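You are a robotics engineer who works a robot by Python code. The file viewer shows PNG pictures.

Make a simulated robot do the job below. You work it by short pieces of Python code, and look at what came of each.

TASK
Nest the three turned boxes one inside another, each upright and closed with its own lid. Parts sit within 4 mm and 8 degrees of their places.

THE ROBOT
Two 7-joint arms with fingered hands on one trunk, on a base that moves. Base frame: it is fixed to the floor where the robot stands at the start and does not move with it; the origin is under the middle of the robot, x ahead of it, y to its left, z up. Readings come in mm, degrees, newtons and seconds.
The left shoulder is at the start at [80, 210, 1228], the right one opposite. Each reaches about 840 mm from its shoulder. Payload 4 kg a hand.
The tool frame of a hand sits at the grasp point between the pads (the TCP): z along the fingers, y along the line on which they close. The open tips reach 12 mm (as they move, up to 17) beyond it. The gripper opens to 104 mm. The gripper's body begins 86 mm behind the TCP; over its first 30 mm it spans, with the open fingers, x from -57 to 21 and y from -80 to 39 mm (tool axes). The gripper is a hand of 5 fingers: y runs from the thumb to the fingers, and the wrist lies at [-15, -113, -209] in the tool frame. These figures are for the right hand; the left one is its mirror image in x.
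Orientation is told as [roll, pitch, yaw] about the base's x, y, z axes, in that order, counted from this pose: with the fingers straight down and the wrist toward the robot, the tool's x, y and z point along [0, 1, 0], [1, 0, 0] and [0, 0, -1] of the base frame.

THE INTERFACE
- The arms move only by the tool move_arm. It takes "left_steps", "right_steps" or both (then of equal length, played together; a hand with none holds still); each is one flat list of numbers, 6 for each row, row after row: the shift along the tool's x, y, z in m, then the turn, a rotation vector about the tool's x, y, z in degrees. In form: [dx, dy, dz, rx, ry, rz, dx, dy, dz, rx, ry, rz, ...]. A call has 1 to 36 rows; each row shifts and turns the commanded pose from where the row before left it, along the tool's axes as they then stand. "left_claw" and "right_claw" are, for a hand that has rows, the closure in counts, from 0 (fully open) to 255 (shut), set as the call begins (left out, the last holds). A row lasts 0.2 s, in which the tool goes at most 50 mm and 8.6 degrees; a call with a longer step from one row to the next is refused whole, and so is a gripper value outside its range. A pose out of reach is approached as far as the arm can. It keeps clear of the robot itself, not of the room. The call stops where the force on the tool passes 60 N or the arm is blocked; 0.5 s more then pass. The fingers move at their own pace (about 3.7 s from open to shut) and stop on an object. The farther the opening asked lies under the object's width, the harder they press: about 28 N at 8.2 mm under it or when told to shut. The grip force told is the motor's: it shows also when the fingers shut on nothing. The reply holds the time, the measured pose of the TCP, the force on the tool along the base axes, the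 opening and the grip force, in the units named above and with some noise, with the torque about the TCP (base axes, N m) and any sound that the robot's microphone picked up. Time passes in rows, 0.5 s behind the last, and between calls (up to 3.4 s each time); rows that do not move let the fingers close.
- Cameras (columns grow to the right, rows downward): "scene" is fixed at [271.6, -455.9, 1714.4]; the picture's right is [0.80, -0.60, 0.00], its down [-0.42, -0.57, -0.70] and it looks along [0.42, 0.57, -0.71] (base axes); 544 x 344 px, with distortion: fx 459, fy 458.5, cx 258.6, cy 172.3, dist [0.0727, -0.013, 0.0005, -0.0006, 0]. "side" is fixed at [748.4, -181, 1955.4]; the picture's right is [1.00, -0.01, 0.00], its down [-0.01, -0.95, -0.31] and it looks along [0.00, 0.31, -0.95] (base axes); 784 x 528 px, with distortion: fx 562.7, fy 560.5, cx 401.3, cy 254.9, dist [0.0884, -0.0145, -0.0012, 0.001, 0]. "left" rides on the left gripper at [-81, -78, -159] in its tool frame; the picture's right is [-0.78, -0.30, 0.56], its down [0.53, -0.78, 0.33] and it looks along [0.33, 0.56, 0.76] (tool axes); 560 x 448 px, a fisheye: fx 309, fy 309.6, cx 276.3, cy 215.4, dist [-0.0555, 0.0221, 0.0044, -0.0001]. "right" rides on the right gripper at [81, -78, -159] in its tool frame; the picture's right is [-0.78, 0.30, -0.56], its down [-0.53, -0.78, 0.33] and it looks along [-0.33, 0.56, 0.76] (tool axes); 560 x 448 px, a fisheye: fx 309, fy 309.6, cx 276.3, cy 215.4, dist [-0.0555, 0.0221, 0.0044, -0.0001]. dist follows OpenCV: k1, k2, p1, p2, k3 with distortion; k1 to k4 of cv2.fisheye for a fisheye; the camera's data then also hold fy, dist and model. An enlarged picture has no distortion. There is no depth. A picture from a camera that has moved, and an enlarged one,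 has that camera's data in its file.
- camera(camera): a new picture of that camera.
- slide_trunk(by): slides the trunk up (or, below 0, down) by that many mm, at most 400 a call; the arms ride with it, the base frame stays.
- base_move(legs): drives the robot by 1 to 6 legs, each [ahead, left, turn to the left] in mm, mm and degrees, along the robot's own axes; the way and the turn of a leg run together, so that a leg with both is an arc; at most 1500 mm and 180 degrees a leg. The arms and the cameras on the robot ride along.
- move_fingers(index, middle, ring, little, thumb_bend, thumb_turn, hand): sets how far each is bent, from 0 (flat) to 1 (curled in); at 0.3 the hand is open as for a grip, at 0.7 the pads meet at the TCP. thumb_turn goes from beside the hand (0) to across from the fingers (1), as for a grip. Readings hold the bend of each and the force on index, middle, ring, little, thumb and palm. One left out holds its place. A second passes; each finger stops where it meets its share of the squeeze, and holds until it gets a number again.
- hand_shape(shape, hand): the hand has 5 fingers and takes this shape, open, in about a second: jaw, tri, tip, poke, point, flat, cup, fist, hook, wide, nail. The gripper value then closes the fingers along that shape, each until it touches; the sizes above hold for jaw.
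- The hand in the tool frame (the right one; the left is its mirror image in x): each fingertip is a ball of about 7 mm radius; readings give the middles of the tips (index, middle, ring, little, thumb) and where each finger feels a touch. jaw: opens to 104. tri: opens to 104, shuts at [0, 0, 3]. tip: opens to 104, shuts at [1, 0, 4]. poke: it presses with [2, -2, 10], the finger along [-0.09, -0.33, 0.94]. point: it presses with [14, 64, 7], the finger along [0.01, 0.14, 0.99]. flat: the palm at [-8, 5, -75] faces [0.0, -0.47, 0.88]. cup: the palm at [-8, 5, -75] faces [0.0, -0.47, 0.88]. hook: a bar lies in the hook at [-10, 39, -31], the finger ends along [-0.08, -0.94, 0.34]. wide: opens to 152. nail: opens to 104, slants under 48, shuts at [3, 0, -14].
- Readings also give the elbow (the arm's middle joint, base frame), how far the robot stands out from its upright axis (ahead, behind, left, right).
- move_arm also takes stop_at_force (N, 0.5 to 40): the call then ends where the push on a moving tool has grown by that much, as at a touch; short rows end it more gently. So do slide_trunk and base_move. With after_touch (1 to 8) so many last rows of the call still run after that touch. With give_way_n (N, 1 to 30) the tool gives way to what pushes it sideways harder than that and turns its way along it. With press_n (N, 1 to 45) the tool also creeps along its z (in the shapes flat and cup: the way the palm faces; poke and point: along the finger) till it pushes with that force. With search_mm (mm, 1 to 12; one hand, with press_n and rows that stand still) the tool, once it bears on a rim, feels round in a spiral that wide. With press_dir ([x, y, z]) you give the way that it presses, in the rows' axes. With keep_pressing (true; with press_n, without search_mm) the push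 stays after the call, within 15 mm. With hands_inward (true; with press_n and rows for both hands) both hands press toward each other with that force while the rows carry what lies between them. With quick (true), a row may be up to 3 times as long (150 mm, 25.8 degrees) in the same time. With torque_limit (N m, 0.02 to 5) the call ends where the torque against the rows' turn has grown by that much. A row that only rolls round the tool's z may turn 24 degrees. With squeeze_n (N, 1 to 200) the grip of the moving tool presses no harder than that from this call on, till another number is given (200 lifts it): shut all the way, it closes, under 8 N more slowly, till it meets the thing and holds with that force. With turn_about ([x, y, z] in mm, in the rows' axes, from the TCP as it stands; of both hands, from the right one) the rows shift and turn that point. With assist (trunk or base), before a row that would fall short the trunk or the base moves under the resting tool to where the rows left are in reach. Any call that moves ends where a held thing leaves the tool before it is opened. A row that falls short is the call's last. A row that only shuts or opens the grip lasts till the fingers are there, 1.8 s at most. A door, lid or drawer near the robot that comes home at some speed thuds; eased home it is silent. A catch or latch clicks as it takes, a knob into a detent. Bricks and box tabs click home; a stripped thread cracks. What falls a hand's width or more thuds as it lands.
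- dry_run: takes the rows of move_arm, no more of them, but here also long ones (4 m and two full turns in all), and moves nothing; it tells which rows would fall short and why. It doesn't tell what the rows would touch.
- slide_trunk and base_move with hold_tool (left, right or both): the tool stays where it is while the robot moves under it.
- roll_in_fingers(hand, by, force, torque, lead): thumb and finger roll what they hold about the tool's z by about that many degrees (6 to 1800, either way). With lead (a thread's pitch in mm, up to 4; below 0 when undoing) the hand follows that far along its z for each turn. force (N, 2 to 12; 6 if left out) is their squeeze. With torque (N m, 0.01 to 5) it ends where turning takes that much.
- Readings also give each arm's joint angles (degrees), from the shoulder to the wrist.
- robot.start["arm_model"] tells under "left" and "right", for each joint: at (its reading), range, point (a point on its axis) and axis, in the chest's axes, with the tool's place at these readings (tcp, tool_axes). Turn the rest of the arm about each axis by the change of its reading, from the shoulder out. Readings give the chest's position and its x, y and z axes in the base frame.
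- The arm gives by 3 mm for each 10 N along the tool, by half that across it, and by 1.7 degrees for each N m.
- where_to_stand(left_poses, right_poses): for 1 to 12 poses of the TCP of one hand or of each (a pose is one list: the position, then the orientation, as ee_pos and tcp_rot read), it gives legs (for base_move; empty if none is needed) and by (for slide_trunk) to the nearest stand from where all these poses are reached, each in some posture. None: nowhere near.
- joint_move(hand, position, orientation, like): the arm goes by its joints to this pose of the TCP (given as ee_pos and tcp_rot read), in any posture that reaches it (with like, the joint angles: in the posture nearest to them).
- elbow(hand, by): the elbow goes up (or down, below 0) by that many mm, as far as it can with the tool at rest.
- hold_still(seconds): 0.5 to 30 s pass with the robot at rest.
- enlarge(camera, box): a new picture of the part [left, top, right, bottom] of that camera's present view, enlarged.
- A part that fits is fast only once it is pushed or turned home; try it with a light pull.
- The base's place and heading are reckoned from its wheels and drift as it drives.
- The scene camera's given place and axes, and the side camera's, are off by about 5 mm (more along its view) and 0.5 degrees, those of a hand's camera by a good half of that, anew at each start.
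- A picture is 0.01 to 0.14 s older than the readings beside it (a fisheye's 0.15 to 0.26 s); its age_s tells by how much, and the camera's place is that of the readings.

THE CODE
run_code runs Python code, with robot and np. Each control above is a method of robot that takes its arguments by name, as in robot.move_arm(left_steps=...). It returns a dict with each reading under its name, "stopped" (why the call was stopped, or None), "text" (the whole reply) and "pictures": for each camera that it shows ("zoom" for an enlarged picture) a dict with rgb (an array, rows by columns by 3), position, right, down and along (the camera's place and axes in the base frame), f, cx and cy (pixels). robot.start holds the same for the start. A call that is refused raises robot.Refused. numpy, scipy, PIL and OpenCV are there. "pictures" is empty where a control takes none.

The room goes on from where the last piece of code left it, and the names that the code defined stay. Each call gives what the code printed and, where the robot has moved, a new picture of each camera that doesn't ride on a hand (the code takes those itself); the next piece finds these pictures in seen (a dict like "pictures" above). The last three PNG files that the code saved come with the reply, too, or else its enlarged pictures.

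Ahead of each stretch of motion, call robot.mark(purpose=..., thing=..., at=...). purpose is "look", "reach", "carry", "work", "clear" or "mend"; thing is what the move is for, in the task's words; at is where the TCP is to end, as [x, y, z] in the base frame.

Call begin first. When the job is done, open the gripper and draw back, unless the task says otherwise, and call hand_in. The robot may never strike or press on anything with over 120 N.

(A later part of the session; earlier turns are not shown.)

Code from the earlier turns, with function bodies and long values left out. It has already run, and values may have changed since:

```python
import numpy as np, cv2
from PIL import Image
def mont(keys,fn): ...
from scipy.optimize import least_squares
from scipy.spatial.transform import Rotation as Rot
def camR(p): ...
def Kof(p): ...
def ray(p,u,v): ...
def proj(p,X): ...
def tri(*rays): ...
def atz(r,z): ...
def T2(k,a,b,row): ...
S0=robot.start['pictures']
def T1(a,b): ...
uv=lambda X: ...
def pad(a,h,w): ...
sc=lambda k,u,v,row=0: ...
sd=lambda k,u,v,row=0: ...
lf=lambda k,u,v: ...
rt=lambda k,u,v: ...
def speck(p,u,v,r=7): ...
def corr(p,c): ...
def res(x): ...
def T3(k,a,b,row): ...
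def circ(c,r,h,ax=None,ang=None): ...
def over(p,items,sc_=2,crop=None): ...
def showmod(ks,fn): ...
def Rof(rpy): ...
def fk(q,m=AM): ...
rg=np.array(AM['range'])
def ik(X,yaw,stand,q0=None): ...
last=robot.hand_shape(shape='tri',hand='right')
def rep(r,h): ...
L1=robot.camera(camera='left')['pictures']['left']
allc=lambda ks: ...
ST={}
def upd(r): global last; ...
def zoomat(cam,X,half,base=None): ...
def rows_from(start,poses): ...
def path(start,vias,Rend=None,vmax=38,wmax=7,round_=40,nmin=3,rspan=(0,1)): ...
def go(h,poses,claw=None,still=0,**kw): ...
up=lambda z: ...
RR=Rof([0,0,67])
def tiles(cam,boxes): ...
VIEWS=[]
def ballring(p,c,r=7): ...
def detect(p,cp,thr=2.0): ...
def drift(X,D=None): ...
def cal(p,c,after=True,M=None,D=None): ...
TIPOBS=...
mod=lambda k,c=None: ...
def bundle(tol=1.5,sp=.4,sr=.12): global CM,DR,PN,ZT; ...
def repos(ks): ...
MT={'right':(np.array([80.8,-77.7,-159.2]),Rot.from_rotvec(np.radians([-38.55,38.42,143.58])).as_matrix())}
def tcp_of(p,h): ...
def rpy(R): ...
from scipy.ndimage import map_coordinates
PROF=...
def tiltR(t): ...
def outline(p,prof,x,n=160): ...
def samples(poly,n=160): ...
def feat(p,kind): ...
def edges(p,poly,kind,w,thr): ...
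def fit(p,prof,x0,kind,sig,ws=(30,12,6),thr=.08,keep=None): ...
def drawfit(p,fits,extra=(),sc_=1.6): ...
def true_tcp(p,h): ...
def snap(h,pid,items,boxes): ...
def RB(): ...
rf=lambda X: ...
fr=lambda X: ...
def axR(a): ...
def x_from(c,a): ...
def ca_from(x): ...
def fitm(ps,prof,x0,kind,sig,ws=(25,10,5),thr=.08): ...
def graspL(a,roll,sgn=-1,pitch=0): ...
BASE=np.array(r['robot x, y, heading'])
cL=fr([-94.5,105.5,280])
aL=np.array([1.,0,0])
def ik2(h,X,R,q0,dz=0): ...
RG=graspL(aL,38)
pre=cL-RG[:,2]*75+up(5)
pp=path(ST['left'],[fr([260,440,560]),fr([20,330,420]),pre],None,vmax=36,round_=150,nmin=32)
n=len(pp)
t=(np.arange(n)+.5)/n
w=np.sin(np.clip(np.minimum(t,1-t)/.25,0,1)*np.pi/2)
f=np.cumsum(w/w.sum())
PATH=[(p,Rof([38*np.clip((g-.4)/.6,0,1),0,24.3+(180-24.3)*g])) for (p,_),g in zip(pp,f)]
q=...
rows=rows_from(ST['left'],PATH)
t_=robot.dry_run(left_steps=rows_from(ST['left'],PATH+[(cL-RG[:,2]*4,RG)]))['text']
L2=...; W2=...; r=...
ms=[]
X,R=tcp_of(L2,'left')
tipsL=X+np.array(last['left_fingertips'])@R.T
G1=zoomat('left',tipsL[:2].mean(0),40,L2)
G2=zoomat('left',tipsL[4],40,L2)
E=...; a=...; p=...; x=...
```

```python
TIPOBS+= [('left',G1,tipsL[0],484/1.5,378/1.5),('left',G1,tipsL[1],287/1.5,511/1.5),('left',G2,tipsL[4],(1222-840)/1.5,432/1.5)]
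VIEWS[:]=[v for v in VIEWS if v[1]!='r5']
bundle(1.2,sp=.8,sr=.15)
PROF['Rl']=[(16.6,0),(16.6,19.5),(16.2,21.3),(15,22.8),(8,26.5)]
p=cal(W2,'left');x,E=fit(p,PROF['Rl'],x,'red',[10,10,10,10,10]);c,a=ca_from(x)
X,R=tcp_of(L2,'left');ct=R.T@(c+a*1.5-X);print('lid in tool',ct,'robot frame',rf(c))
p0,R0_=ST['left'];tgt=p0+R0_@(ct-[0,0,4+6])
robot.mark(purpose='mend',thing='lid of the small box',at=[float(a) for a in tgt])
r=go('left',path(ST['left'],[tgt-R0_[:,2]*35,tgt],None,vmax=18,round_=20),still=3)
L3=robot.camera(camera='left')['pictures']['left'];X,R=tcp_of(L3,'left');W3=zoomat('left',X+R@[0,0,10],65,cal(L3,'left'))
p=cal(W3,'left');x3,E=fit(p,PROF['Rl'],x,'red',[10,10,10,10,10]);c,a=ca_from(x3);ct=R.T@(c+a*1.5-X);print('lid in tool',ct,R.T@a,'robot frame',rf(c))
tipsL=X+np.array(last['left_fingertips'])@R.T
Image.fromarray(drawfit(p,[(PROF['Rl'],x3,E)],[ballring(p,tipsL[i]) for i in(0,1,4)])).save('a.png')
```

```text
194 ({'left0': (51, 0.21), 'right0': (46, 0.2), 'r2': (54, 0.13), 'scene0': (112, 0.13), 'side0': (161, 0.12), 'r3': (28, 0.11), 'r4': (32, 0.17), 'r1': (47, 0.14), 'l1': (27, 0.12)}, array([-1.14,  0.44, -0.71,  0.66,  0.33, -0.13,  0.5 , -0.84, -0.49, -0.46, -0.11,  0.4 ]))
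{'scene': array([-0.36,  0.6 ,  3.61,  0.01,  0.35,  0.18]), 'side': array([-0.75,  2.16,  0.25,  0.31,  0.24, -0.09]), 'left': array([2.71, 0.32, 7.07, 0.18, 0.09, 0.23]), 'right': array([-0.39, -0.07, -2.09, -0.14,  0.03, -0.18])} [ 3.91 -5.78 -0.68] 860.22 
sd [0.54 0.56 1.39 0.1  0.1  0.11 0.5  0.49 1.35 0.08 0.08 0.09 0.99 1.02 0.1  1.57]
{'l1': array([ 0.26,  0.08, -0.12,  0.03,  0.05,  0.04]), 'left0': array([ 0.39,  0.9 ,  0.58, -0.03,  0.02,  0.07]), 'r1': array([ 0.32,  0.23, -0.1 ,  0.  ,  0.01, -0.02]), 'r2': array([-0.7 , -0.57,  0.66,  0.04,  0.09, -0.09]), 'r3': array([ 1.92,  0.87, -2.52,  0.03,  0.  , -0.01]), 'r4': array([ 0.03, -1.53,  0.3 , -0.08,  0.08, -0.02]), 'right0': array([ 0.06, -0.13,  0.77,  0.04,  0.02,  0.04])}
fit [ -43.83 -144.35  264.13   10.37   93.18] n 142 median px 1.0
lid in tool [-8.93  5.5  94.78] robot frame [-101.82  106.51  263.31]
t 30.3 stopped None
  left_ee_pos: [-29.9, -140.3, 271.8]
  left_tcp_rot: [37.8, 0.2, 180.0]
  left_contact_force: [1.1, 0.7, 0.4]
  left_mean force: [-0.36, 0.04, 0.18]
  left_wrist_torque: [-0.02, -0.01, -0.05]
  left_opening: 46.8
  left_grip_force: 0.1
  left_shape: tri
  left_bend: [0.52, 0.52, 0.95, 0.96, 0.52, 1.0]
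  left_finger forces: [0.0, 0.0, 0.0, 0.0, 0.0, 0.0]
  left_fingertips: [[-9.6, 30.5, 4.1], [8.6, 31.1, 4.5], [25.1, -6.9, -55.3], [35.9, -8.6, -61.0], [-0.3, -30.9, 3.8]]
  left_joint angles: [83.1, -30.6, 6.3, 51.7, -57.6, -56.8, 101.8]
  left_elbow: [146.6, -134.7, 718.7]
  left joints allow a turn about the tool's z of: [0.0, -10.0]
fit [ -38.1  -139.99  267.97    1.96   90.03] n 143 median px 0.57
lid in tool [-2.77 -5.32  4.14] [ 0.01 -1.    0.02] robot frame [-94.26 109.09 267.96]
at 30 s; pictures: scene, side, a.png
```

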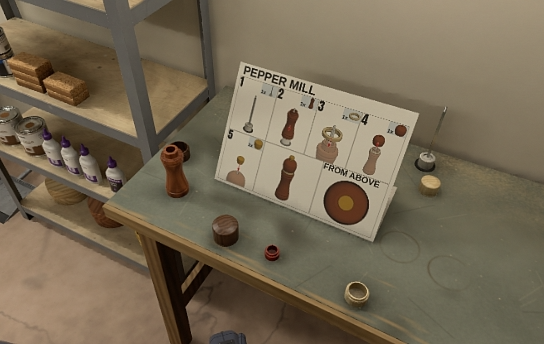

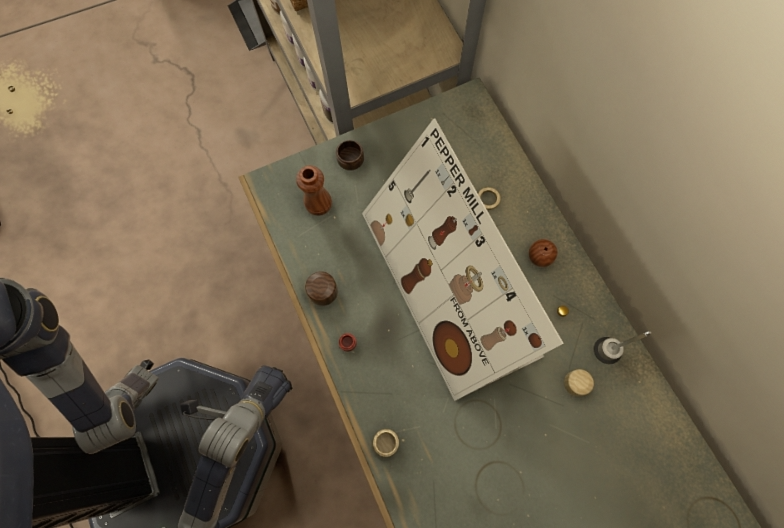

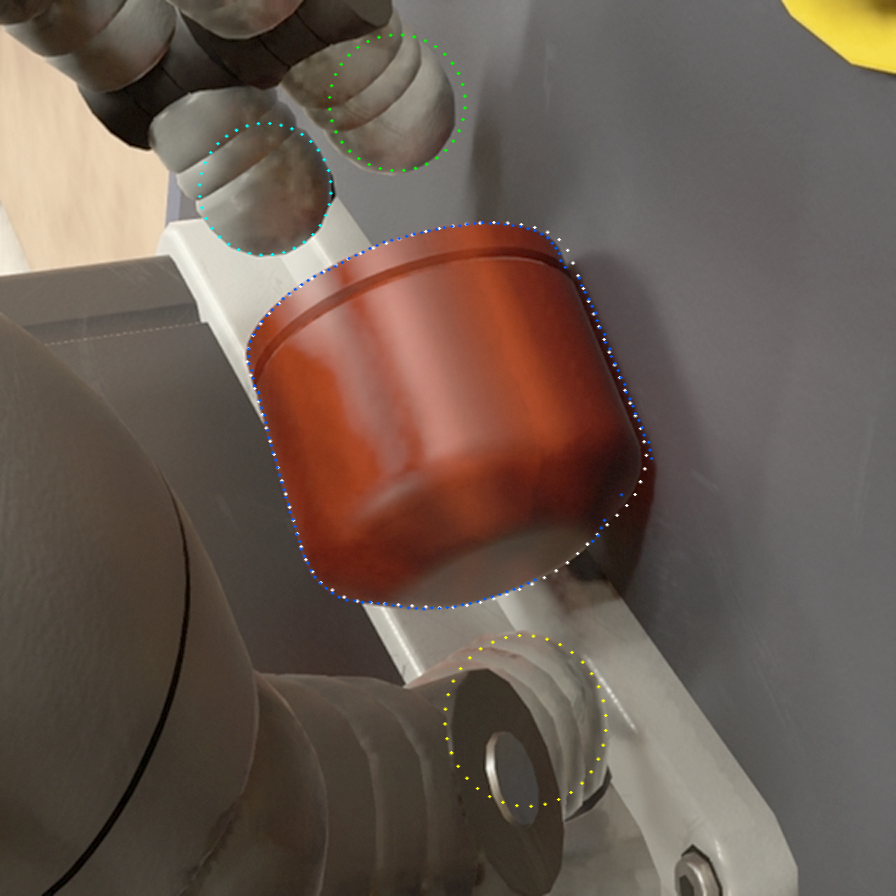

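```python
def sharp(p,poly,w,thr=.05):
    g=np.log(cv2.GaussianBlur(p['rgb'].astype(np.float32),(0,0),.7)+12);Q,N=samples(poly);o=np.arange(-w,w+.01,.5);out=[];H,W=g.shape[:2]
    for q,n in zip(Q,N):
        L=q+o[:,None]*n;t=np.array([-n[1],n[0]])
        if L.min()<5 or L[:,0].max()>W-6 or L[:,1].max()>H-6: continue
        f=lambda d:np.mean([[map_coordinates(g[...,c],(L+d*n+s*t)[:,::-1].T,order=1) for c in range(3)] for s in(-2,0,2)],0)
        G=np.linalg.norm(f(-1)-f(1)-(f(-3)-f(3))/4,axis=0);i=G.argmax()
        if G[i]>thr and 0<i<len(o)-1: out.append(L[i])
    return np.array(out)
_edges=edges
def edges(p,poly,kind,w,thr): return sharp(p,poly,w) if kind=='any' else _edges(p,poly,kind,w,thr)
p2=cal(W2,'left');p3=cal(W3,'left')
x0=x_from(np.array([-41,-143,266.]),[1,0,0])
xa,Ea=fit(p2,PROF['Rl'],np.r_[x[:3],1,90],'any',[10,10,10,3,1],ws=(14,8,5))
xb,Eb=fit(p3,PROF['Rl'],x3,'any',[10,10,10,3,1],ws=(10,8,5))
for xx in(xa,xb): c,a=ca_from(xx);print('lid in tool',R.T@(c+a*1.5-X),R.T@a,'robot frame',rf(c))
print('cam tcp vs reading',X-ST['left'][0])
Image.fromarray(np.hstack([drawfit(p2,[(PROF['Rl'],xa,Ea)]),drawfit(p3,[(PROF['Rl'],xb,Eb)])])).save('a.png')
```

```text
fit [ -40.32 -141.73  265.93   -1.04   88.88] n 139 median px 0.42
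fit [ -38.83 -142.37  267.26   -1.35   89.39] n 160 median px 0.51
lid in tool [-2.83 -3.09  6.29] [-0.   -1.   -0.02] robot frame [-96.83 108.8  266.18]
lid in tool [-1.63 -4.59  5.71] [-0.01 -1.   -0.02] robot frame [-95.71 107.65 267.39]
cam tcp vs reading [0.46 0.37 1.1 ]
at 30 s; pictures: a.png
```

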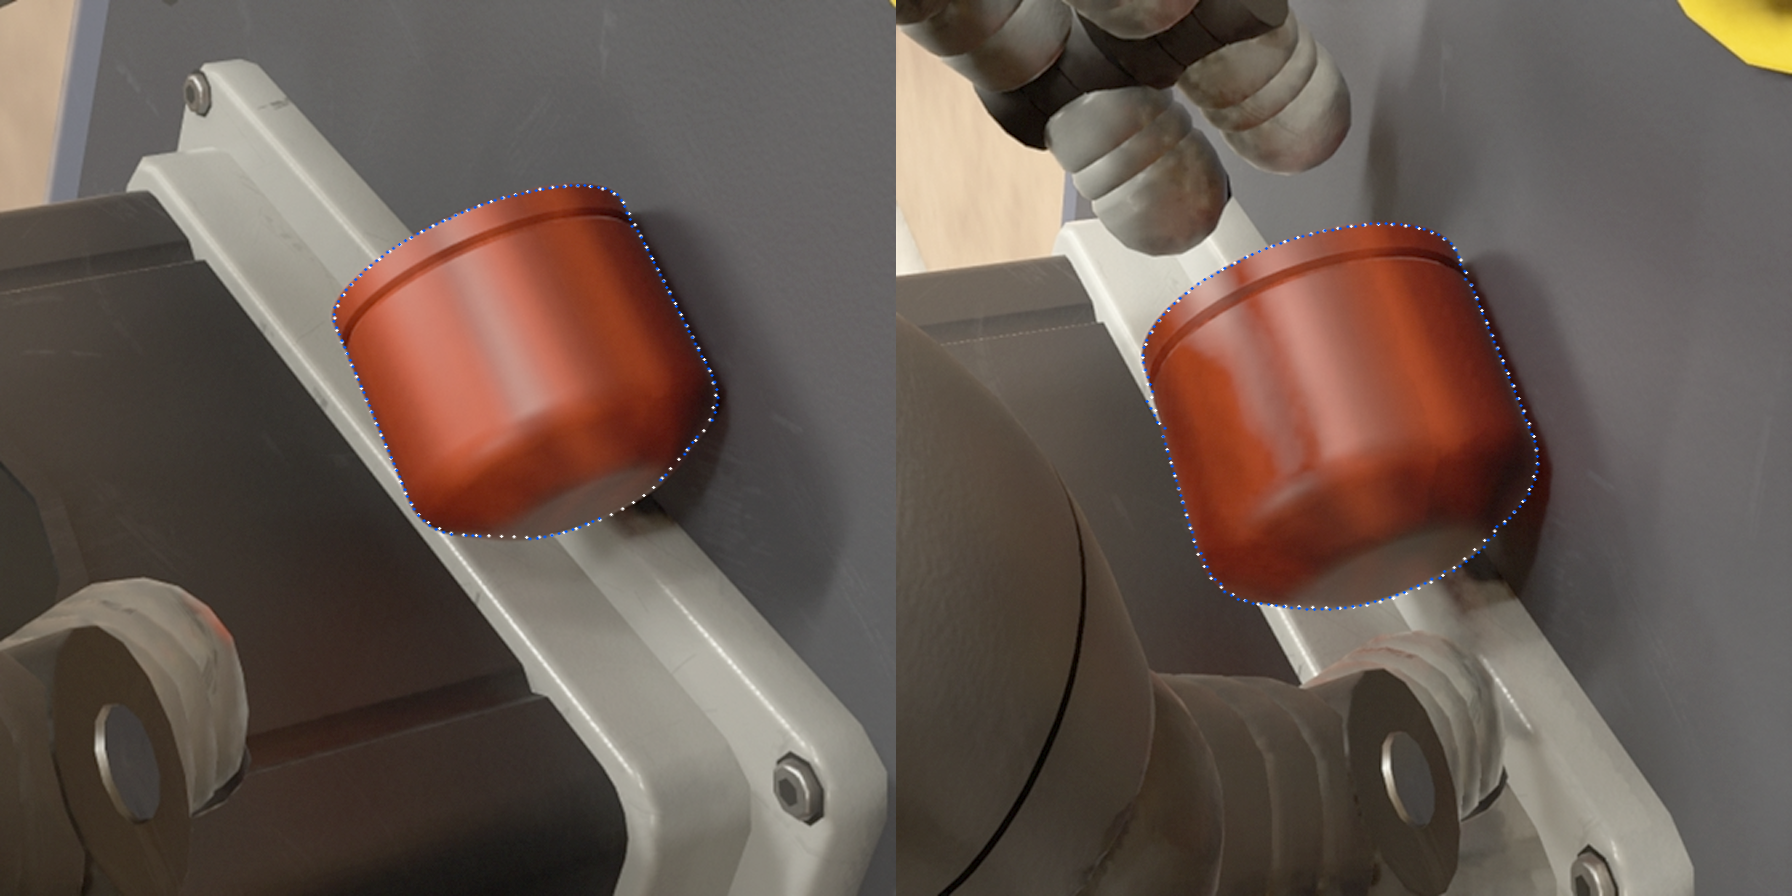

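```python
p0,Rn=ST['left'];tgt=p0+Rn@np.array([-1.4,-4.3,2.0])
robot.mark(purpose='mend',thing='lid of the small box',at=[float(a) for a in tgt])
r=go('left',[(tgt,Rn)],claw=206,squeeze_n=6,still=10)
def held(h,prof,x0t,half=60,ctr=(0,0,8),sig=(10,10,10,10,10),ws=(25,12,5),kinds=('red','any'),keep=None):
    """fit in the tool frame; x0t = (bottom centre, axis) in the tool frame"""
    H=robot.camera(camera=h)['pictures'][h];X,R=tcp_of(H,h);Wz=zoomat(h,X+R@np.array(ctr,float),half,cal(H,h));p=cal(Wz,h)
    a=R@np.array(x0t[1],float);x=np.r_[X+R@np.array(x0t[0],float),np.degrees(axR(a+[1e-6,0,0]).as_rotvec())[:2]]
    for i,k in enumerate(kinds): x,E=fit(p,prof,x,k,sig,ws=ws if i==0 else (8,5),keep=keep)
    b,a=R.T@(x[:3]-X),R.T@tiltR(x[3:])[:,2];print('bottom in tool',b,'axis',np.round(a,3).tolist())
    tips=X+np.array(last[h+'_fingertips'])@R.T
    return dict(b=b,a=a,x=x,p=p,X=X,R=R,H=H,raw=Wz,E=E,im=drawfit(p,[(prof,x,E)],[ballring(p,tips[i])[::2] for i in(0,1,4)]))
hd=held('left',PROF['Rl'],([-.3,13.5,3.7],[0,-1,0]));Image.fromarray(hd['im']).save('a.png')
```

```text
t 31.0 stopped None
  left_ee_pos: [-29.4, -140.3, 271.8]
  left_tcp_rot: [38.0, 0.2, 180.0]
  left_contact_force: [-0.2, -0.2, -0.6]
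  left_wrist_torque: [0.02, 0.0, -0.02]
  left_opening: 26.2
  left_grip_force: 3.4
  left_shape: tri
  left_bend: [0.6, 0.6, 0.95, 0.96, 0.6, 1.0]
  left_finger forces: [0.0, 0.1, 0.0, 0.0, 0.1, 0.0]
  left_fingertips: [[-9.4, 20.6, 3.6], [9.2, 18.7, 4.0], [25.1, -6.9, -55.3], [36.2, -7.8, -62.4], [-0.3, -20.0, 2.5]]
  left_joint angles: [83.2, -30.6, 6.2, 51.7, -57.6, -56.8, 101.8]
  left_elbow: [146.6, -134.7, 718.7]
  left hand out of reach, approached as far as the arm can: row 1 (row 1: the arm would meet the robot's body; short by 4.0 mm and 0.0 degrees)
  left joints allow a turn about the tool's z of: [0.0, -20.0]
fit [ -42.82 -141.32  267.65   -3.9    89.75] n 127 median px 0.58
fit [ -43.55 -144.21  266.7    -9.89   88.06] n 150 median px 0.74
bottom in tool [-0.5  14.37  7.08] axis [-0.075, -0.994, -0.086]
at 31 s; pictures: scene, side, a.png
```

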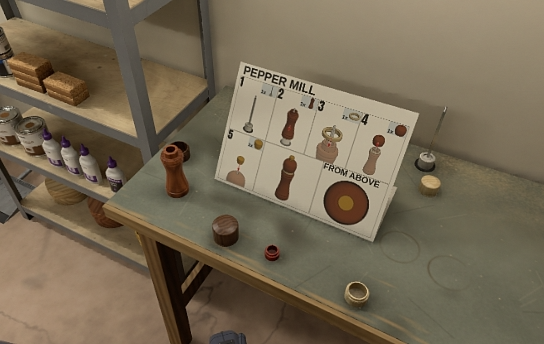

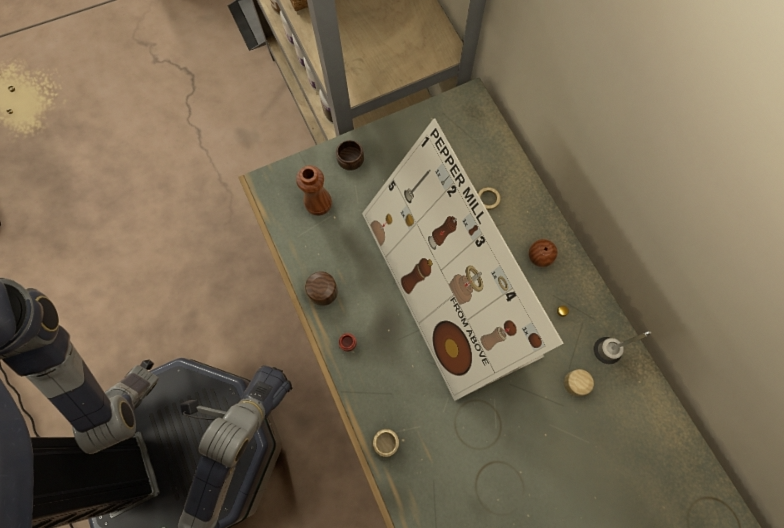

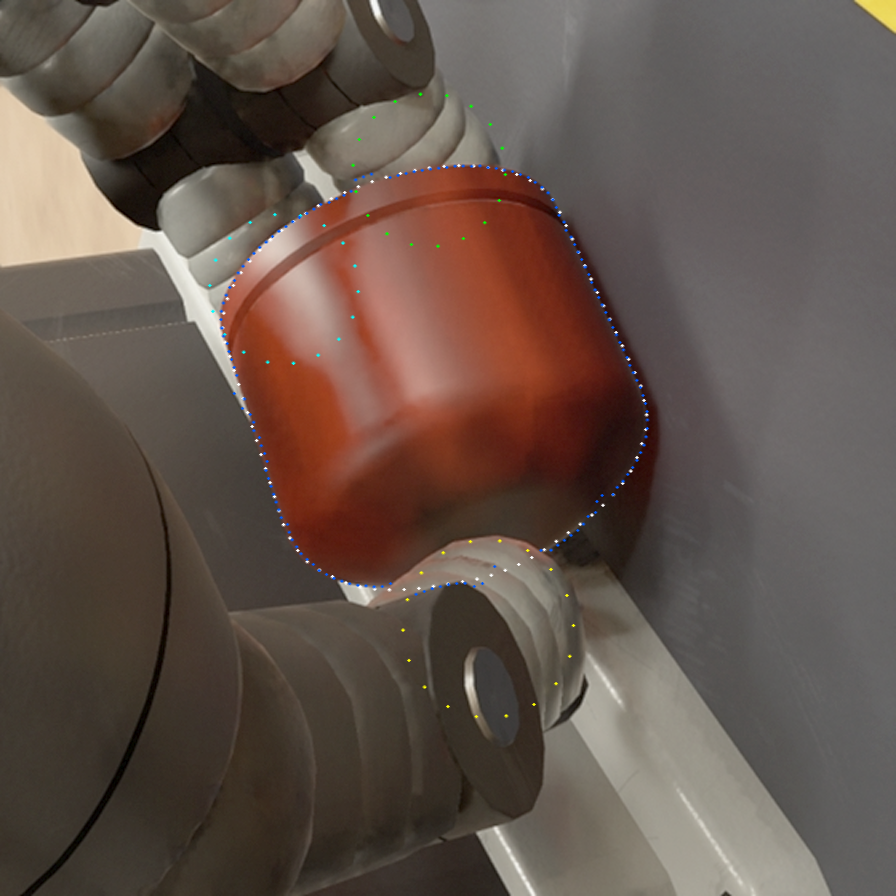

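```python
r=go('left',[],claw=206,squeeze_n=6,still=4)
hd=held('left',PROF['Rl'],(hd['b'],hd['a']),keep=lambda E:~((E[:,1]>328)&(E[:,0]>238)&(E[:,0]<345)));Image.fromarray(hd['im']).save('a.png')
```

```text
t 32.5 stopped None
  left_ee_pos: [-29.4, -140.3, 271.8]
  left_tcp_rot: [38.0, 0.2, 180.0]
  left_contact_force: [0.4, -0.6, -0.3]
  left_mean force: [0.05, -0.01, -0.01]
  left_wrist_torque: [-0.02, -0.03, 0.03]
  left_opening: 18.0
  left_grip_force: 1.4
  left_shape: tri
  left_bend: [0.63, 0.64, 0.99, 1.0, 0.63, 1.0]
  left_finger forces: [3.2, 3.6, 0.0, 0.1, 1.6, 0.0]
  left_fingertips: [[-7.7, 15.7, 4.0], [9.2, 15.5, 4.3], [24.9, -6.0, -61.7], [37.1, -7.2, -66.8], [-0.2, -18.2, 2.7]]
  left_touch: [[-12.6, 16.1, 2.7], [13.5, 14.4, 6.0], -, -, [0.0, -10.2, 3.2]]
  left_joint angles: [83.2, -30.6, 6.1, 51.7, -57.6, -56.8, 101.8]
  left_elbow: [146.6, -134.7, 718.7]
  left joints allow a turn about the tool's z of: [0.0, -20.0]
fit [ -45.38 -144.73  268.25   -3.69   92.49] n 111 median px 0.94
fit [ -44.89 -143.46  268.64   -1.89   92.82] n 133 median px 0.52
bottom in tool [ 0.11 15.6   5.08] axis [-0.048, -0.998, 0.029]
at 32 s; pictures: scene, side, a.png
```

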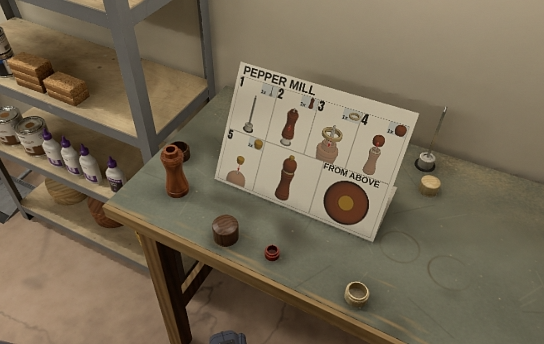

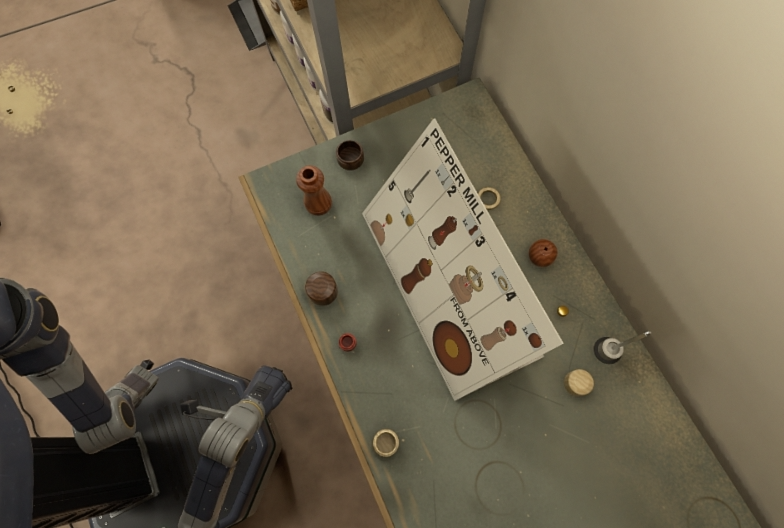

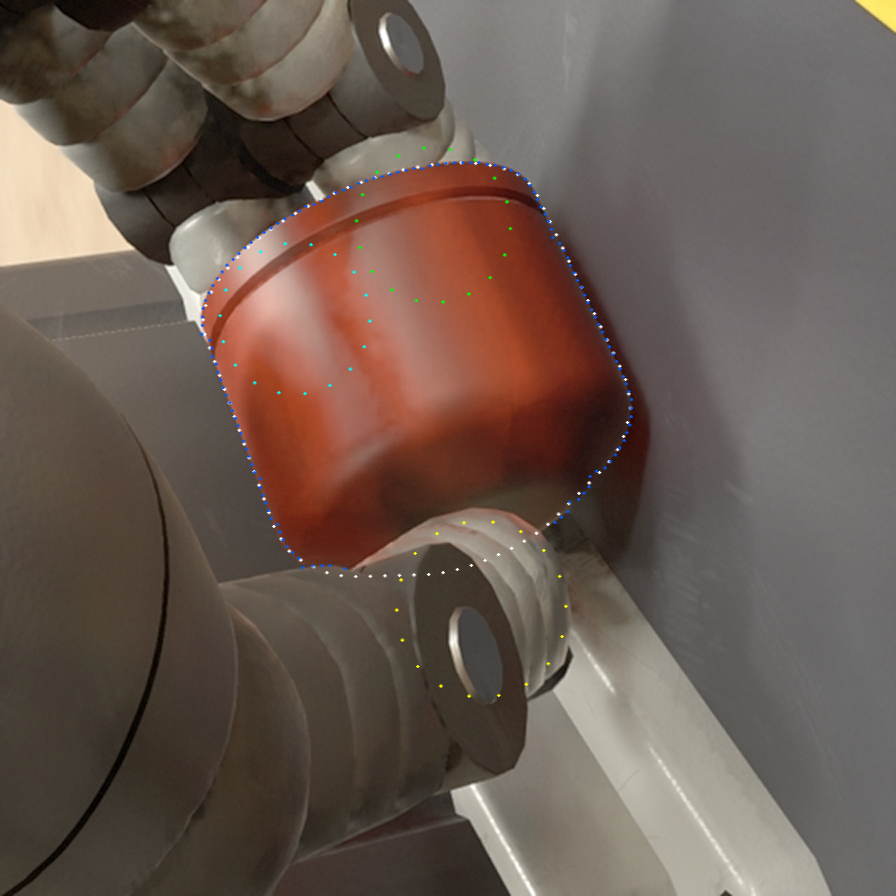

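```python
xR,yR=RR[:,0],RR[:,1]
RH=np.c_[-yR,[0,0,-1.],-xR];print(np.linalg.det(RH),rpy(RH))
pR=ST['right'][0];print('right',rf(pR))
HP=pR+up(38)            # handover place, with the trunk as it now stands
p0,Rn=ST['left']
print('turn',np.degrees(Rot.from_matrix(Rn.T@RH).magnitude()))
off=HP+xR*110
PATH=path(ST['left'],[p0-Rn[:,2]*90,fr([170,290,430]),off+xR*60,off],RH,vmax=34,round_=90,rspan=(.1,.95))
q=np.array(last['left_joint angles'])
for i,(X,R) in enumerate(PATH+[(HP,RH)]):
    q,e,el,wr=ik2('left',X,R,q)
    if i%3==1 or i>=len(PATH)-1:print(i,np.round(rf(X)),np.round(q),round(e,1),np.round(el),np.round(wr))
print(len(PATH),robot.dry_run(left_steps=rows_from(ST['left'],PATH))['text'])
Lp=PATH[2::3]+[PATH[-1],(HP+xR*5,RH),(HP+xR*5,RH)]
Rp=[ST['right']]*(len(Lp)-3)+[(HP+up(60),RR),(HP+up(60),RR),(HP+up(3),RR)]
print(len(Lp),robot.dry_run(left_steps=rows_from(ST['left'],Lp),right_steps=rows_from(ST['right'],Rp))['text'])
```

```text
solution.py:74: UserWarning: Gimbal lock detected. Setting third angle to zero since it is not possible to uniquely determine all angles.
1.0 [-157.   90.    0.]
right [384.48 -27.67 669.9 ]
turn 90.7795850427706
1 [-95. 117. 281.] [ 80. -32.   4.  55. -54. -60. 101.] 0.0 [ 53.  40. 723.] [ 56. 178. 456.]
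4 [-76. 150. 325.] [ 78. -35.   1.  70. -47. -71.  94.] 0.0 [ 42.  26. 735.] [ 75. 210. 500.]
7 [-10. 196. 366.] [ 77. -34.  -1.  86. -32. -82.  79.] 0.0 [ 37.  31. 732.] [102. 271. 563.]
10 [ 74. 240. 396.] [ 76. -26.  -5.  93. -18. -94.  72.] 0.0 [ 43.  65. 708.] [136. 332. 607.]
13 [157. 268. 441.] [  76.  -19.   -9.   97.   -4. -106.   71.] 0.0 [ 50. 101. 690.] [165. 376. 653.]
16 [201. 229. 518.] [  73.  -24.   -7.  113.   11. -114.   74.] 0.0 [ 36.  77. 703.] [157. 352. 718.]
19 [229. 174. 597.] [  61.  -34.   -1.  128.   31. -113.   82.] 0.0 [-10.  49. 732.] [137. 308. 771.]
22 [258. 121. 671.] [  49.  -46.   -0.  139.   45. -100.   91.] 0.0 [-72.  38. 775.] [126. 262. 811.]
25 [292.  73. 708.] [ 42. -53. -14. 142.  42. -83.  95.] 0.0 [-108.   47.  802.] [139. 216. 821.]
28 [310.  53. 708.] [ 37. -49. -22. 140.  35. -77. 104.] 0.0 [-114.   73.  786.] [157. 197. 821.]
29 [384. -28. 708.] [ 54. -42. -59. 127.  10. -72. 119.] 0.0 [-54.  53. 750.] [232. 116. 821.]
29 every row is in reach
left fingertips at the last pose, as now bent (base frame): [[373.0, -19.0, 692.0], [366.0, -35.0, 693.0], [299.0, -24.0, 714.0], [290.0, -33.0, 715.0], [369.0, -27.0, 726.0]]
12 left hand would fall short: row 10, 11, 12 (row 10: the arm would meet the robot's body; short by 5.0 mm and 0.0 degrees; another posture of the arm reaches the last pose; with assist the robot looks for a place from which the rows are in reach)
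left fingertips at the last pose, as now bent (base frame): [[470.0, -61.0, 692.0], [463.0, -76.0, 693.0], [396.0, -65.0, 714.0], [387.0, -75.0, 715.0], [466.0, -68.0, 726.0]]
right fingertips at the last pose, as now bent (base frame): [[461.0, -59.0, 705.0], [476.0, -68.0, 705.0], [487.0, -82.0, 770.0], [497.0, -88.0, 776.0], [464.0, -72.0, 707.0]]
at 32 s; pictures: scene, side
```

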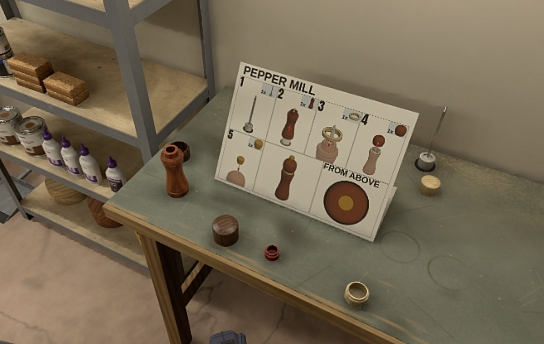

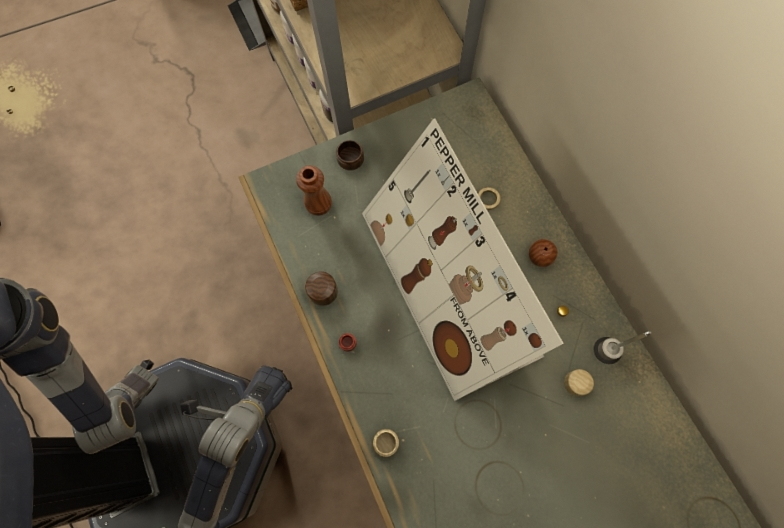

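```python
for (hx,hy,hz),yw in[((420,0,700),20),((420,30,700),30),((430,0,700),10),((420,0,700),43)]:
    R_=Rof([0,0,24.3+yw]);xR,yR=R_[:,0],R_[:,1];RH=np.c_[-yR,[0,0,-1.],-xR];HP=fr([hx,hy,hz]);off=HP+xR*100
    PATH=path(ST['left'],[p0-Rn[:,2]*90,fr([220,300,430]),off+xR*60,off],RH,vmax=34,round_=90,rspan=(.1,.95))
    q=np.array(last['left_joint angles'])
    for i,(X,R) in enumerate(PATH+[(HP,RH)]): q,e,el,wr=ik2('left',X,R,q)
    qr=ik2('right',HP+up(60),R_,np.array(last['right_joint angles']))
    print(hx,hy,yw,'L',np.round(q),np.round(el),'R',np.round(qr[0]),len(PATH))
    print('  ',robot.dry_run(left_steps=rows_from(ST['left'],PATH+[(HP+xR*50,RH),(HP+xR*5,RH)]))['text'].split('\n')[0])
```

```text
420 0 20 L [-69.   5.  68. 113.  43. -91. 121.] [ 71. 185. 669.] R [   5.   43.  -47.  116.   17. -110.   35.] 30
   left hand would fall short: row 17 (row 17: joint 6 at its end (1 is at the shoulder); short by 15.0 mm and 2.0 degrees; another posture of the arm reaches the last pose; with assist the robot looks for a place from which the rows are in reach)
420 30 30 L [-28.  -5.  24. 119.  44. -81. 130.] [ 39. 224. 671.] R [   4.   45.  -47.  112.   23. -105.   29.] 30
   every row is in reach
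430 0 10 L [-107.  -25.   90.  108.   69.  -70.  125.] [ 98. 337. 696.] R [   1.   44.  -46.  113.   11. -113.   42.] 31
   left hand would fall short: row 17, 33 (row 17: joint 6 at its end (1 is at the shoulder); short by 22.0 mm and 3.0 degrees; another posture of the arm reaches the last pose; with assist the robot looks for a place from which the rows are in reach)
420 0 43 L [ 43. -18. -53. 123.  20. -72. 137.] [ -6. 152. 686.] R [  14.   44.  -47.  114.   36. -101.   14.] 30
   every row is in reach
at 32 s; pictures: scene, side
```

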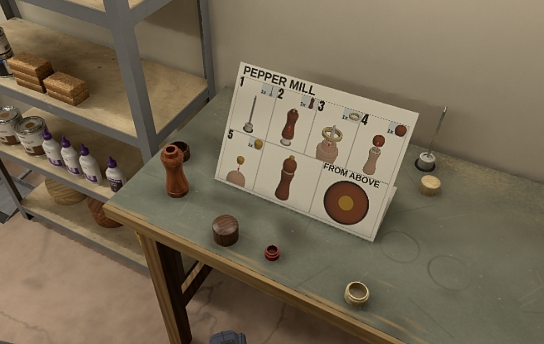

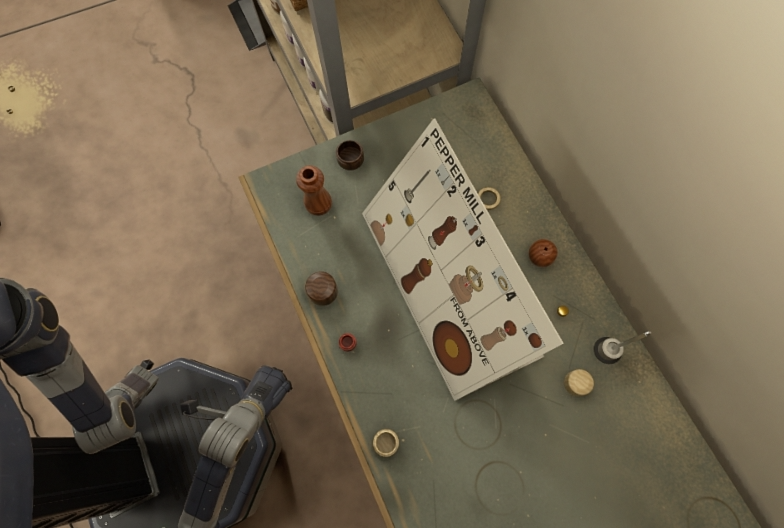

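```python
R_=Rof([0,0,24.3+33]);xR,yR=R_[:,0],R_[:,1];RH=np.c_[-yR,[0,0,-1.],-xR];HP=fr([420,25,690])
robot.mark(purpose='mend',thing='lid of the small box',at=[float(a) for a in HP])
p0,Rn=ST['left']
r=go('left',path(ST['left'],[p0-Rn[:,2]*45+up(8)],None,vmax=14))
hd=held('left',PROF['Rl'],(hd['b'],hd['a']),keep=lambda E:~((E[:,1]>312)&(E[:,0]>205)&(E[:,0]<340)));Image.fromarray(hd['im']).save('a.png')
```

```text
t 34.0 stopped None
  left_ee_pos: [-28.9, -112.5, 314.7]
  left_tcp_rot: [38.1, 0.3, -180.0]
  left_contact_force: [0.4, 0.1, -0.4]
  left_wrist_torque: [-0.01, 0.0, 0.0]
  left_opening: 18.1
  left_grip_force: 1.1
  left_shape: tri
  left_bend: [0.63, 0.64, 0.98, 0.99, 0.63, 1.0]
  left_finger forces: [1.5, 1.5, 0.1, 0.1, 1.0, 0.0]
  left_fingertips: [[-7.7, 15.7, 4.0], [8.3, 14.6, 3.8], [24.7, -6.2, -60.6], [37.0, -6.9, -66.1], [-0.2, -18.2, 2.7]]
  left_touch: [[-12.9, 15.1, 0.4], [12.8, 13.8, 2.5], -, -, [0.5, -10.5, 2.5]]
  left_joint angles: [87.0, -35.5, 3.7, 67.0, -54.5, -62.8, 92.2]
  left_elbow: [163.1, -152.8, 734.8]
  left joints allow a turn about the tool's z of: [40.0, -110.0]
fit [ -44.9  -116.71  313.     -0.32   91.51] n 130 median px 0.62
fit [ -44.66 -116.41  313.13   -0.57   91.69] n 132 median px 0.54
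bottom in tool [ 0.54 15.79  5.65] axis [-0.025, -0.999, 0.023]
at 34 s; pictures: scene, side, a.png
```

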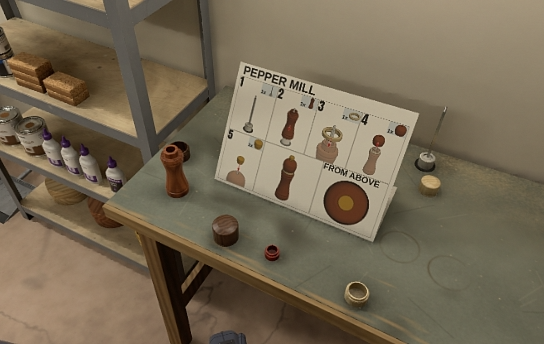

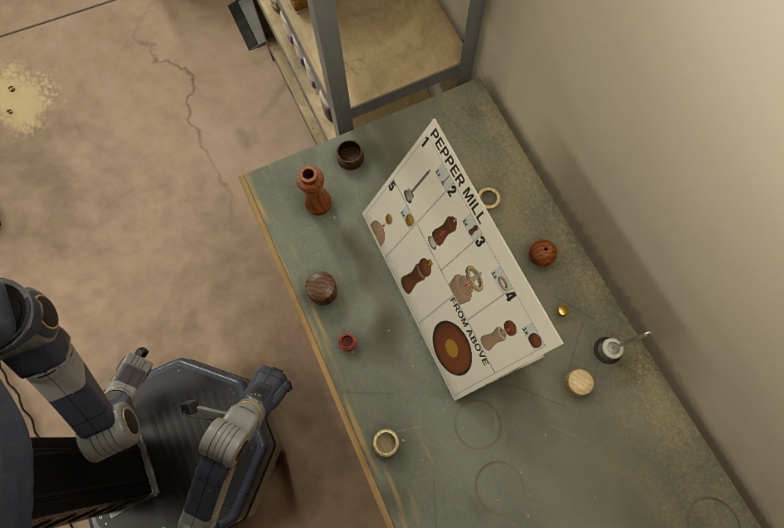

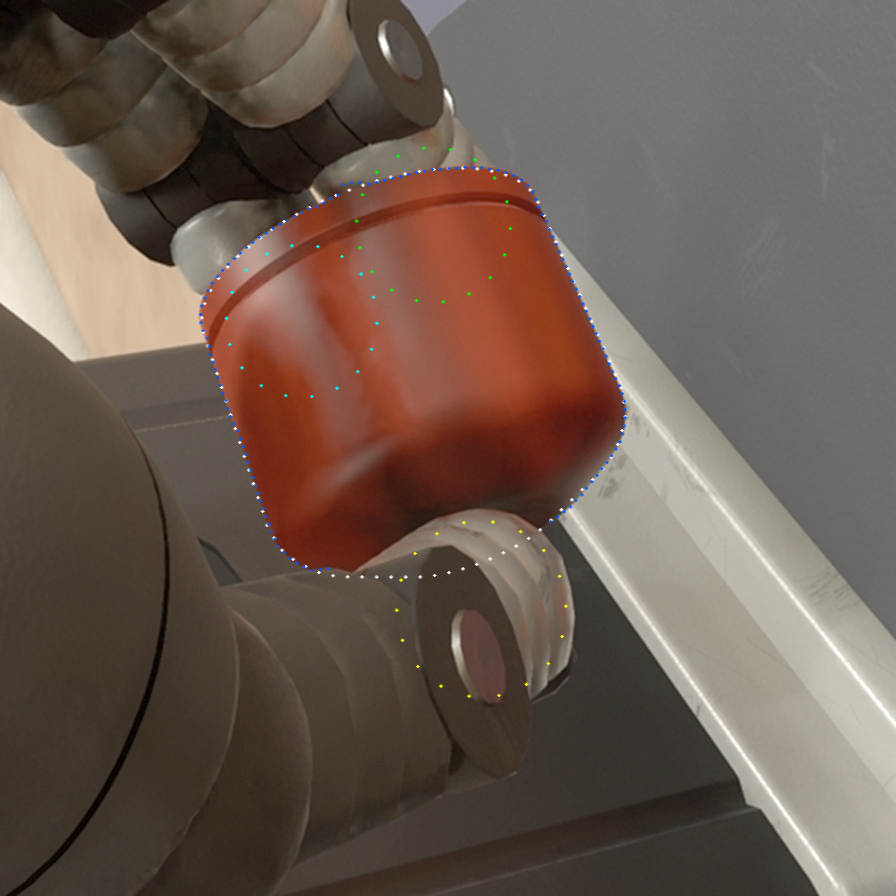

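```python
p0,Rn=ST['left']
PL=path(ST['left'],[p0-Rn[:,2]*40,fr([200,285,440]),HP+xR*170,HP+xR*5],RH,vmax=36,round_=90,rspan=(.05,.85))
PR=path(ST['right'],[HP+up(62)],R_,vmax=14);PR=PR+[PR[-1]]*(len(PL)-len(PR))
def go2(PL,PR,still=0,**kw):
    r=upd(robot.move_arm(left_steps=rows_from(ST['left'],PL)+[0.]*6*still,right_steps=rows_from(ST['right'],PR)+[0.]*6*still,**kw));rep(r,'left');rep(r,'right');return r
t_=robot.dry_run(left_steps=rows_from(ST['left'],PL),right_steps=rows_from(ST['right'],PR))['text'];print(len(PL),t_)
if t_.startswith('every row'):
    r=go2(PL,PR,right_claw=120)
    Image.fromarray(np.hstack([robot.camera(camera=h)['pictures'][h]['rgb'] for h in('left','right')])).save('h.png')
```

```text
29 every row is in reach
left fingertips at the last pose, as now bent (base frame): [[481.0, 1.0, 674.0], [473.0, -13.0, 675.0], [410.0, 8.0, 696.0], [398.0, 1.0, 697.0], [476.0, -5.0, 708.0]]
right fingertips at the last pose, as now bent (base frame): [[473.0, 4.0, 746.0], [486.0, -7.0, 746.0], [495.0, -23.0, 811.0], [503.0, -30.0, 817.0], [474.0, -9.0, 748.0]]
t 41.5 stopped None
  left_ee_pos: [473.4, -4.0, 689.2]
  left_tcp_rot: [33.6, 89.8, -179.3]
  left_contact_force: [-0.4, 0.3, -0.2]
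  left_wrist_torque: [-0.01, -0.01, -0.01]
  left_opening: 17.3
  left_grip_force: 0.6
  left_shape: tri
  left_bend: [0.63, 0.64, 0.96, 0.97, 0.63, 1.0]
  left_finger forces: [2.9, 3.2, 0.0, 0.0, 0.7, 0.0]
  left_fingertips: [[-9.0, 16.2, 4.2], [9.1, 15.2, 4.4], [24.7, -6.3, -56.9], [37.1, -8.3, -63.2], [1.3, -19.4, 3.0]]
  left_touch: [[-14.1, 15.8, 4.1], [13.7, 14.7, 5.1], -, -, [-0.1, -11.2, 2.6]]
  left_joint angles: [10.7, -8.4, -13.9, 120.2, 39.5, -78.7, 129.4]
  left_elbow: [38.7, -6.6, 674.6]
  left joints allow a turn about the tool's z of: [360.0, -70.0]
t 41.5 stopped None
  right_ee_pos: [476.5, -4.1, 749.5]
  right_tcp_rot: [-0.1, 0.0, 57.4]
  right_contact_force: [0.1, 0.8, -0.4]
  right_wrist_torque: [-0.01, 0.02, -0.01]
  right_opening: 54.5
  right_grip_force: 0.0
  right_shape: tri
  right_bend: [0.49, 0.49, 0.95, 0.96, 0.49, 1.0]
  right_finger forces: [0.0, 0.0, 0.0, 0.1, 0.1, 0.0]
  right_fingertips: [[9.1, 34.1, 3.6], [-8.0, 34.8, 4.4], [-24.3, -6.9, -56.1], [-36.5, -7.5, -61.8], [-0.5, -35.8, 2.3]]
  right_joint angles: [6.1, 42.7, -48.4, 113.5, 24.2, -102.7, 25.4]
  right_elbow: [457.0, -313.1, 737.7]
  right joints allow a turn about the tool's z of: [30.0, -210.0]
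at 41 s; pictures: scene, side, h.png
```

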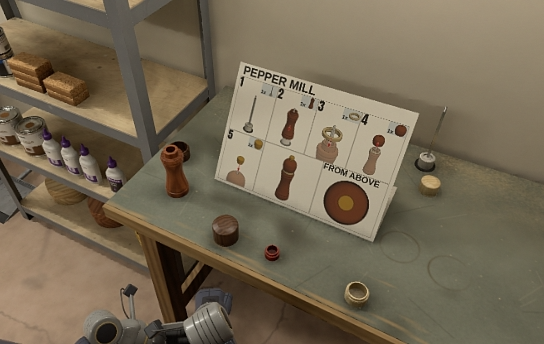

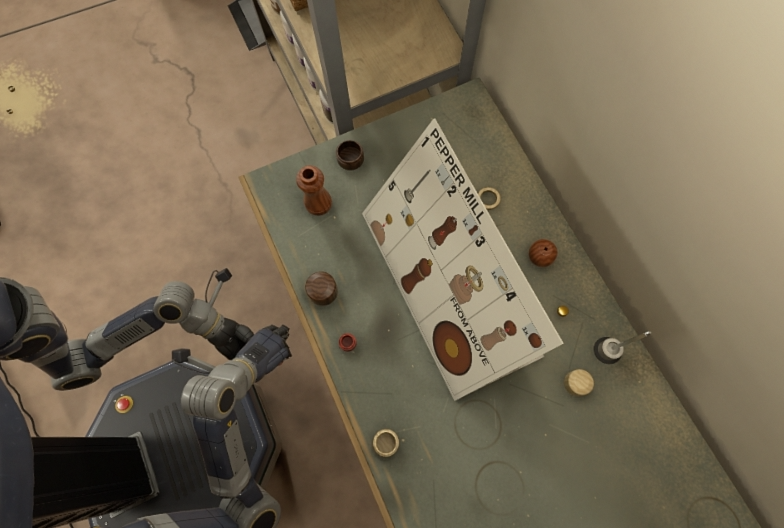

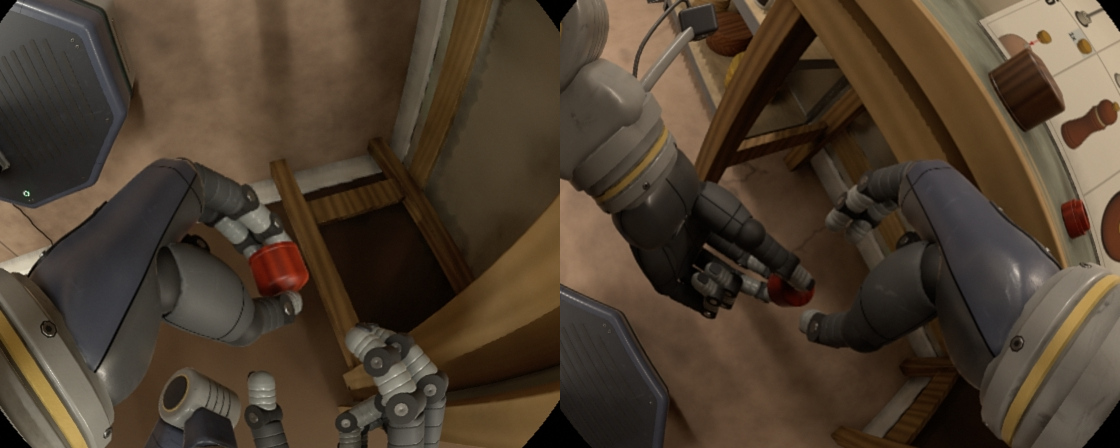

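```python
so=last['stands out'];print(so,uv(np.r_[BASE[:2],0]))
assert so[0]+uv(np.r_[BASE[:2],0])[0]<508
robot.mark(purpose='mend',thing='lid of the small box',at=[float(a) for a in HP+[260,0,300]])
r=upd(robot.slide_trunk(by=300));print(r['stopped'],r['chest position'],r['left_ee_pos'],r['right_ee_pos'],r['left_finger forces'],r['left_elbow'],r['right_elbow'])
if r['stopped'] is None and r['left_ee_pos'][2]>980:
    d=RB().T@np.array([262.,0,0])
    r=upd(robot.base_move(legs=[[float(d[0]),float(d[1]),0.0]]));BASE=np.array(r['robot x, y, heading']);print(BASE);rep(r,'left');rep(r,'right')
    Image.fromarray(np.hstack([robot.camera(camera=h)['pictures'][h]['rgb'] for h in('left','right')])).save('h.png')
```

```text
[483.0, 270.0, 286.0, 316.0] [  10.11 -226.55    0.  ]
None [108.5, -196.9, 1268.2] [474.8, -4.0, 987.8] [476.8, -4.0, 1048.2] [2.9, 3.2, 0.0, 0.0, 0.7, 0.0] [37.5, -6.9, 973.7] [457.1, -310.7, 1040.0]
[ 371.2 -190.9   24.4]
t 48.0 stopped None
  left_ee_pos: [739.2, 1.6, 988.5]
  left_tcp_rot: [36.0, 89.6, -176.7]
  left_contact_force: [-0.2, -0.1, -0.7]
  left_wrist_torque: [0.03, 0.04, 0.03]
  left_opening: 17.3
  left_grip_force: 0.0
  left_shape: tri
  left_bend: [0.63, 0.64, 0.96, 0.97, 0.63, 1.0]
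  left_finger forces: [2.9, 3.3, 0.0, 0.1, 0.8, 0.0]
  left_fingertips: [[-9.0, 16.2, 4.2], [9.1, 15.2, 4.4], [24.7, -6.3, -56.9], [37.1, -8.3, -63.2], [1.3, -19.4, 3.0]]
  left_touch: [[-15.0, 14.4, 3.0], [14.6, 13.9, 6.2], -, -, [0.1, -10.7, 2.4]]
  left_joint angles: [10.6, -8.5, -13.8, 120.2, 39.6, -78.7, 129.3]
  left_elbow: [302.1, -8.0, 972.8]
t 48.0 stopped None
  right_ee_pos: [743.8, -0.6, 1048.8]
  right_tcp_rot: [0.1, -0.1, 57.6]
  right_contact_force: [0.0, 0.5, -0.2]
  right_wrist_torque: [0.03, 0.0, 0.0]
  right_opening: 54.5
  right_grip_force: 0.1
  right_shape: tri
  right_bend: [0.49, 0.49, 0.95, 0.96, 0.49, 1.0]
  right_finger forces: [0.1, 0.1, 0.0, 0.0, 0.1, 0.0]
  right_fingertips: [[9.1, 34.1, 3.6], [-8.0, 34.8, 4.4], [-24.3, -6.9, -56.1], [-36.5, -7.5, -61.8], [-0.5, -35.8, 2.3]]
  right_joint angles: [6.5, 42.9, -49.0, 113.6, 24.5, -102.5, 25.8]
  right_elbow: [719.6, -308.2, 1039.6]
at 48 s; pictures: scene, side, h.png
```

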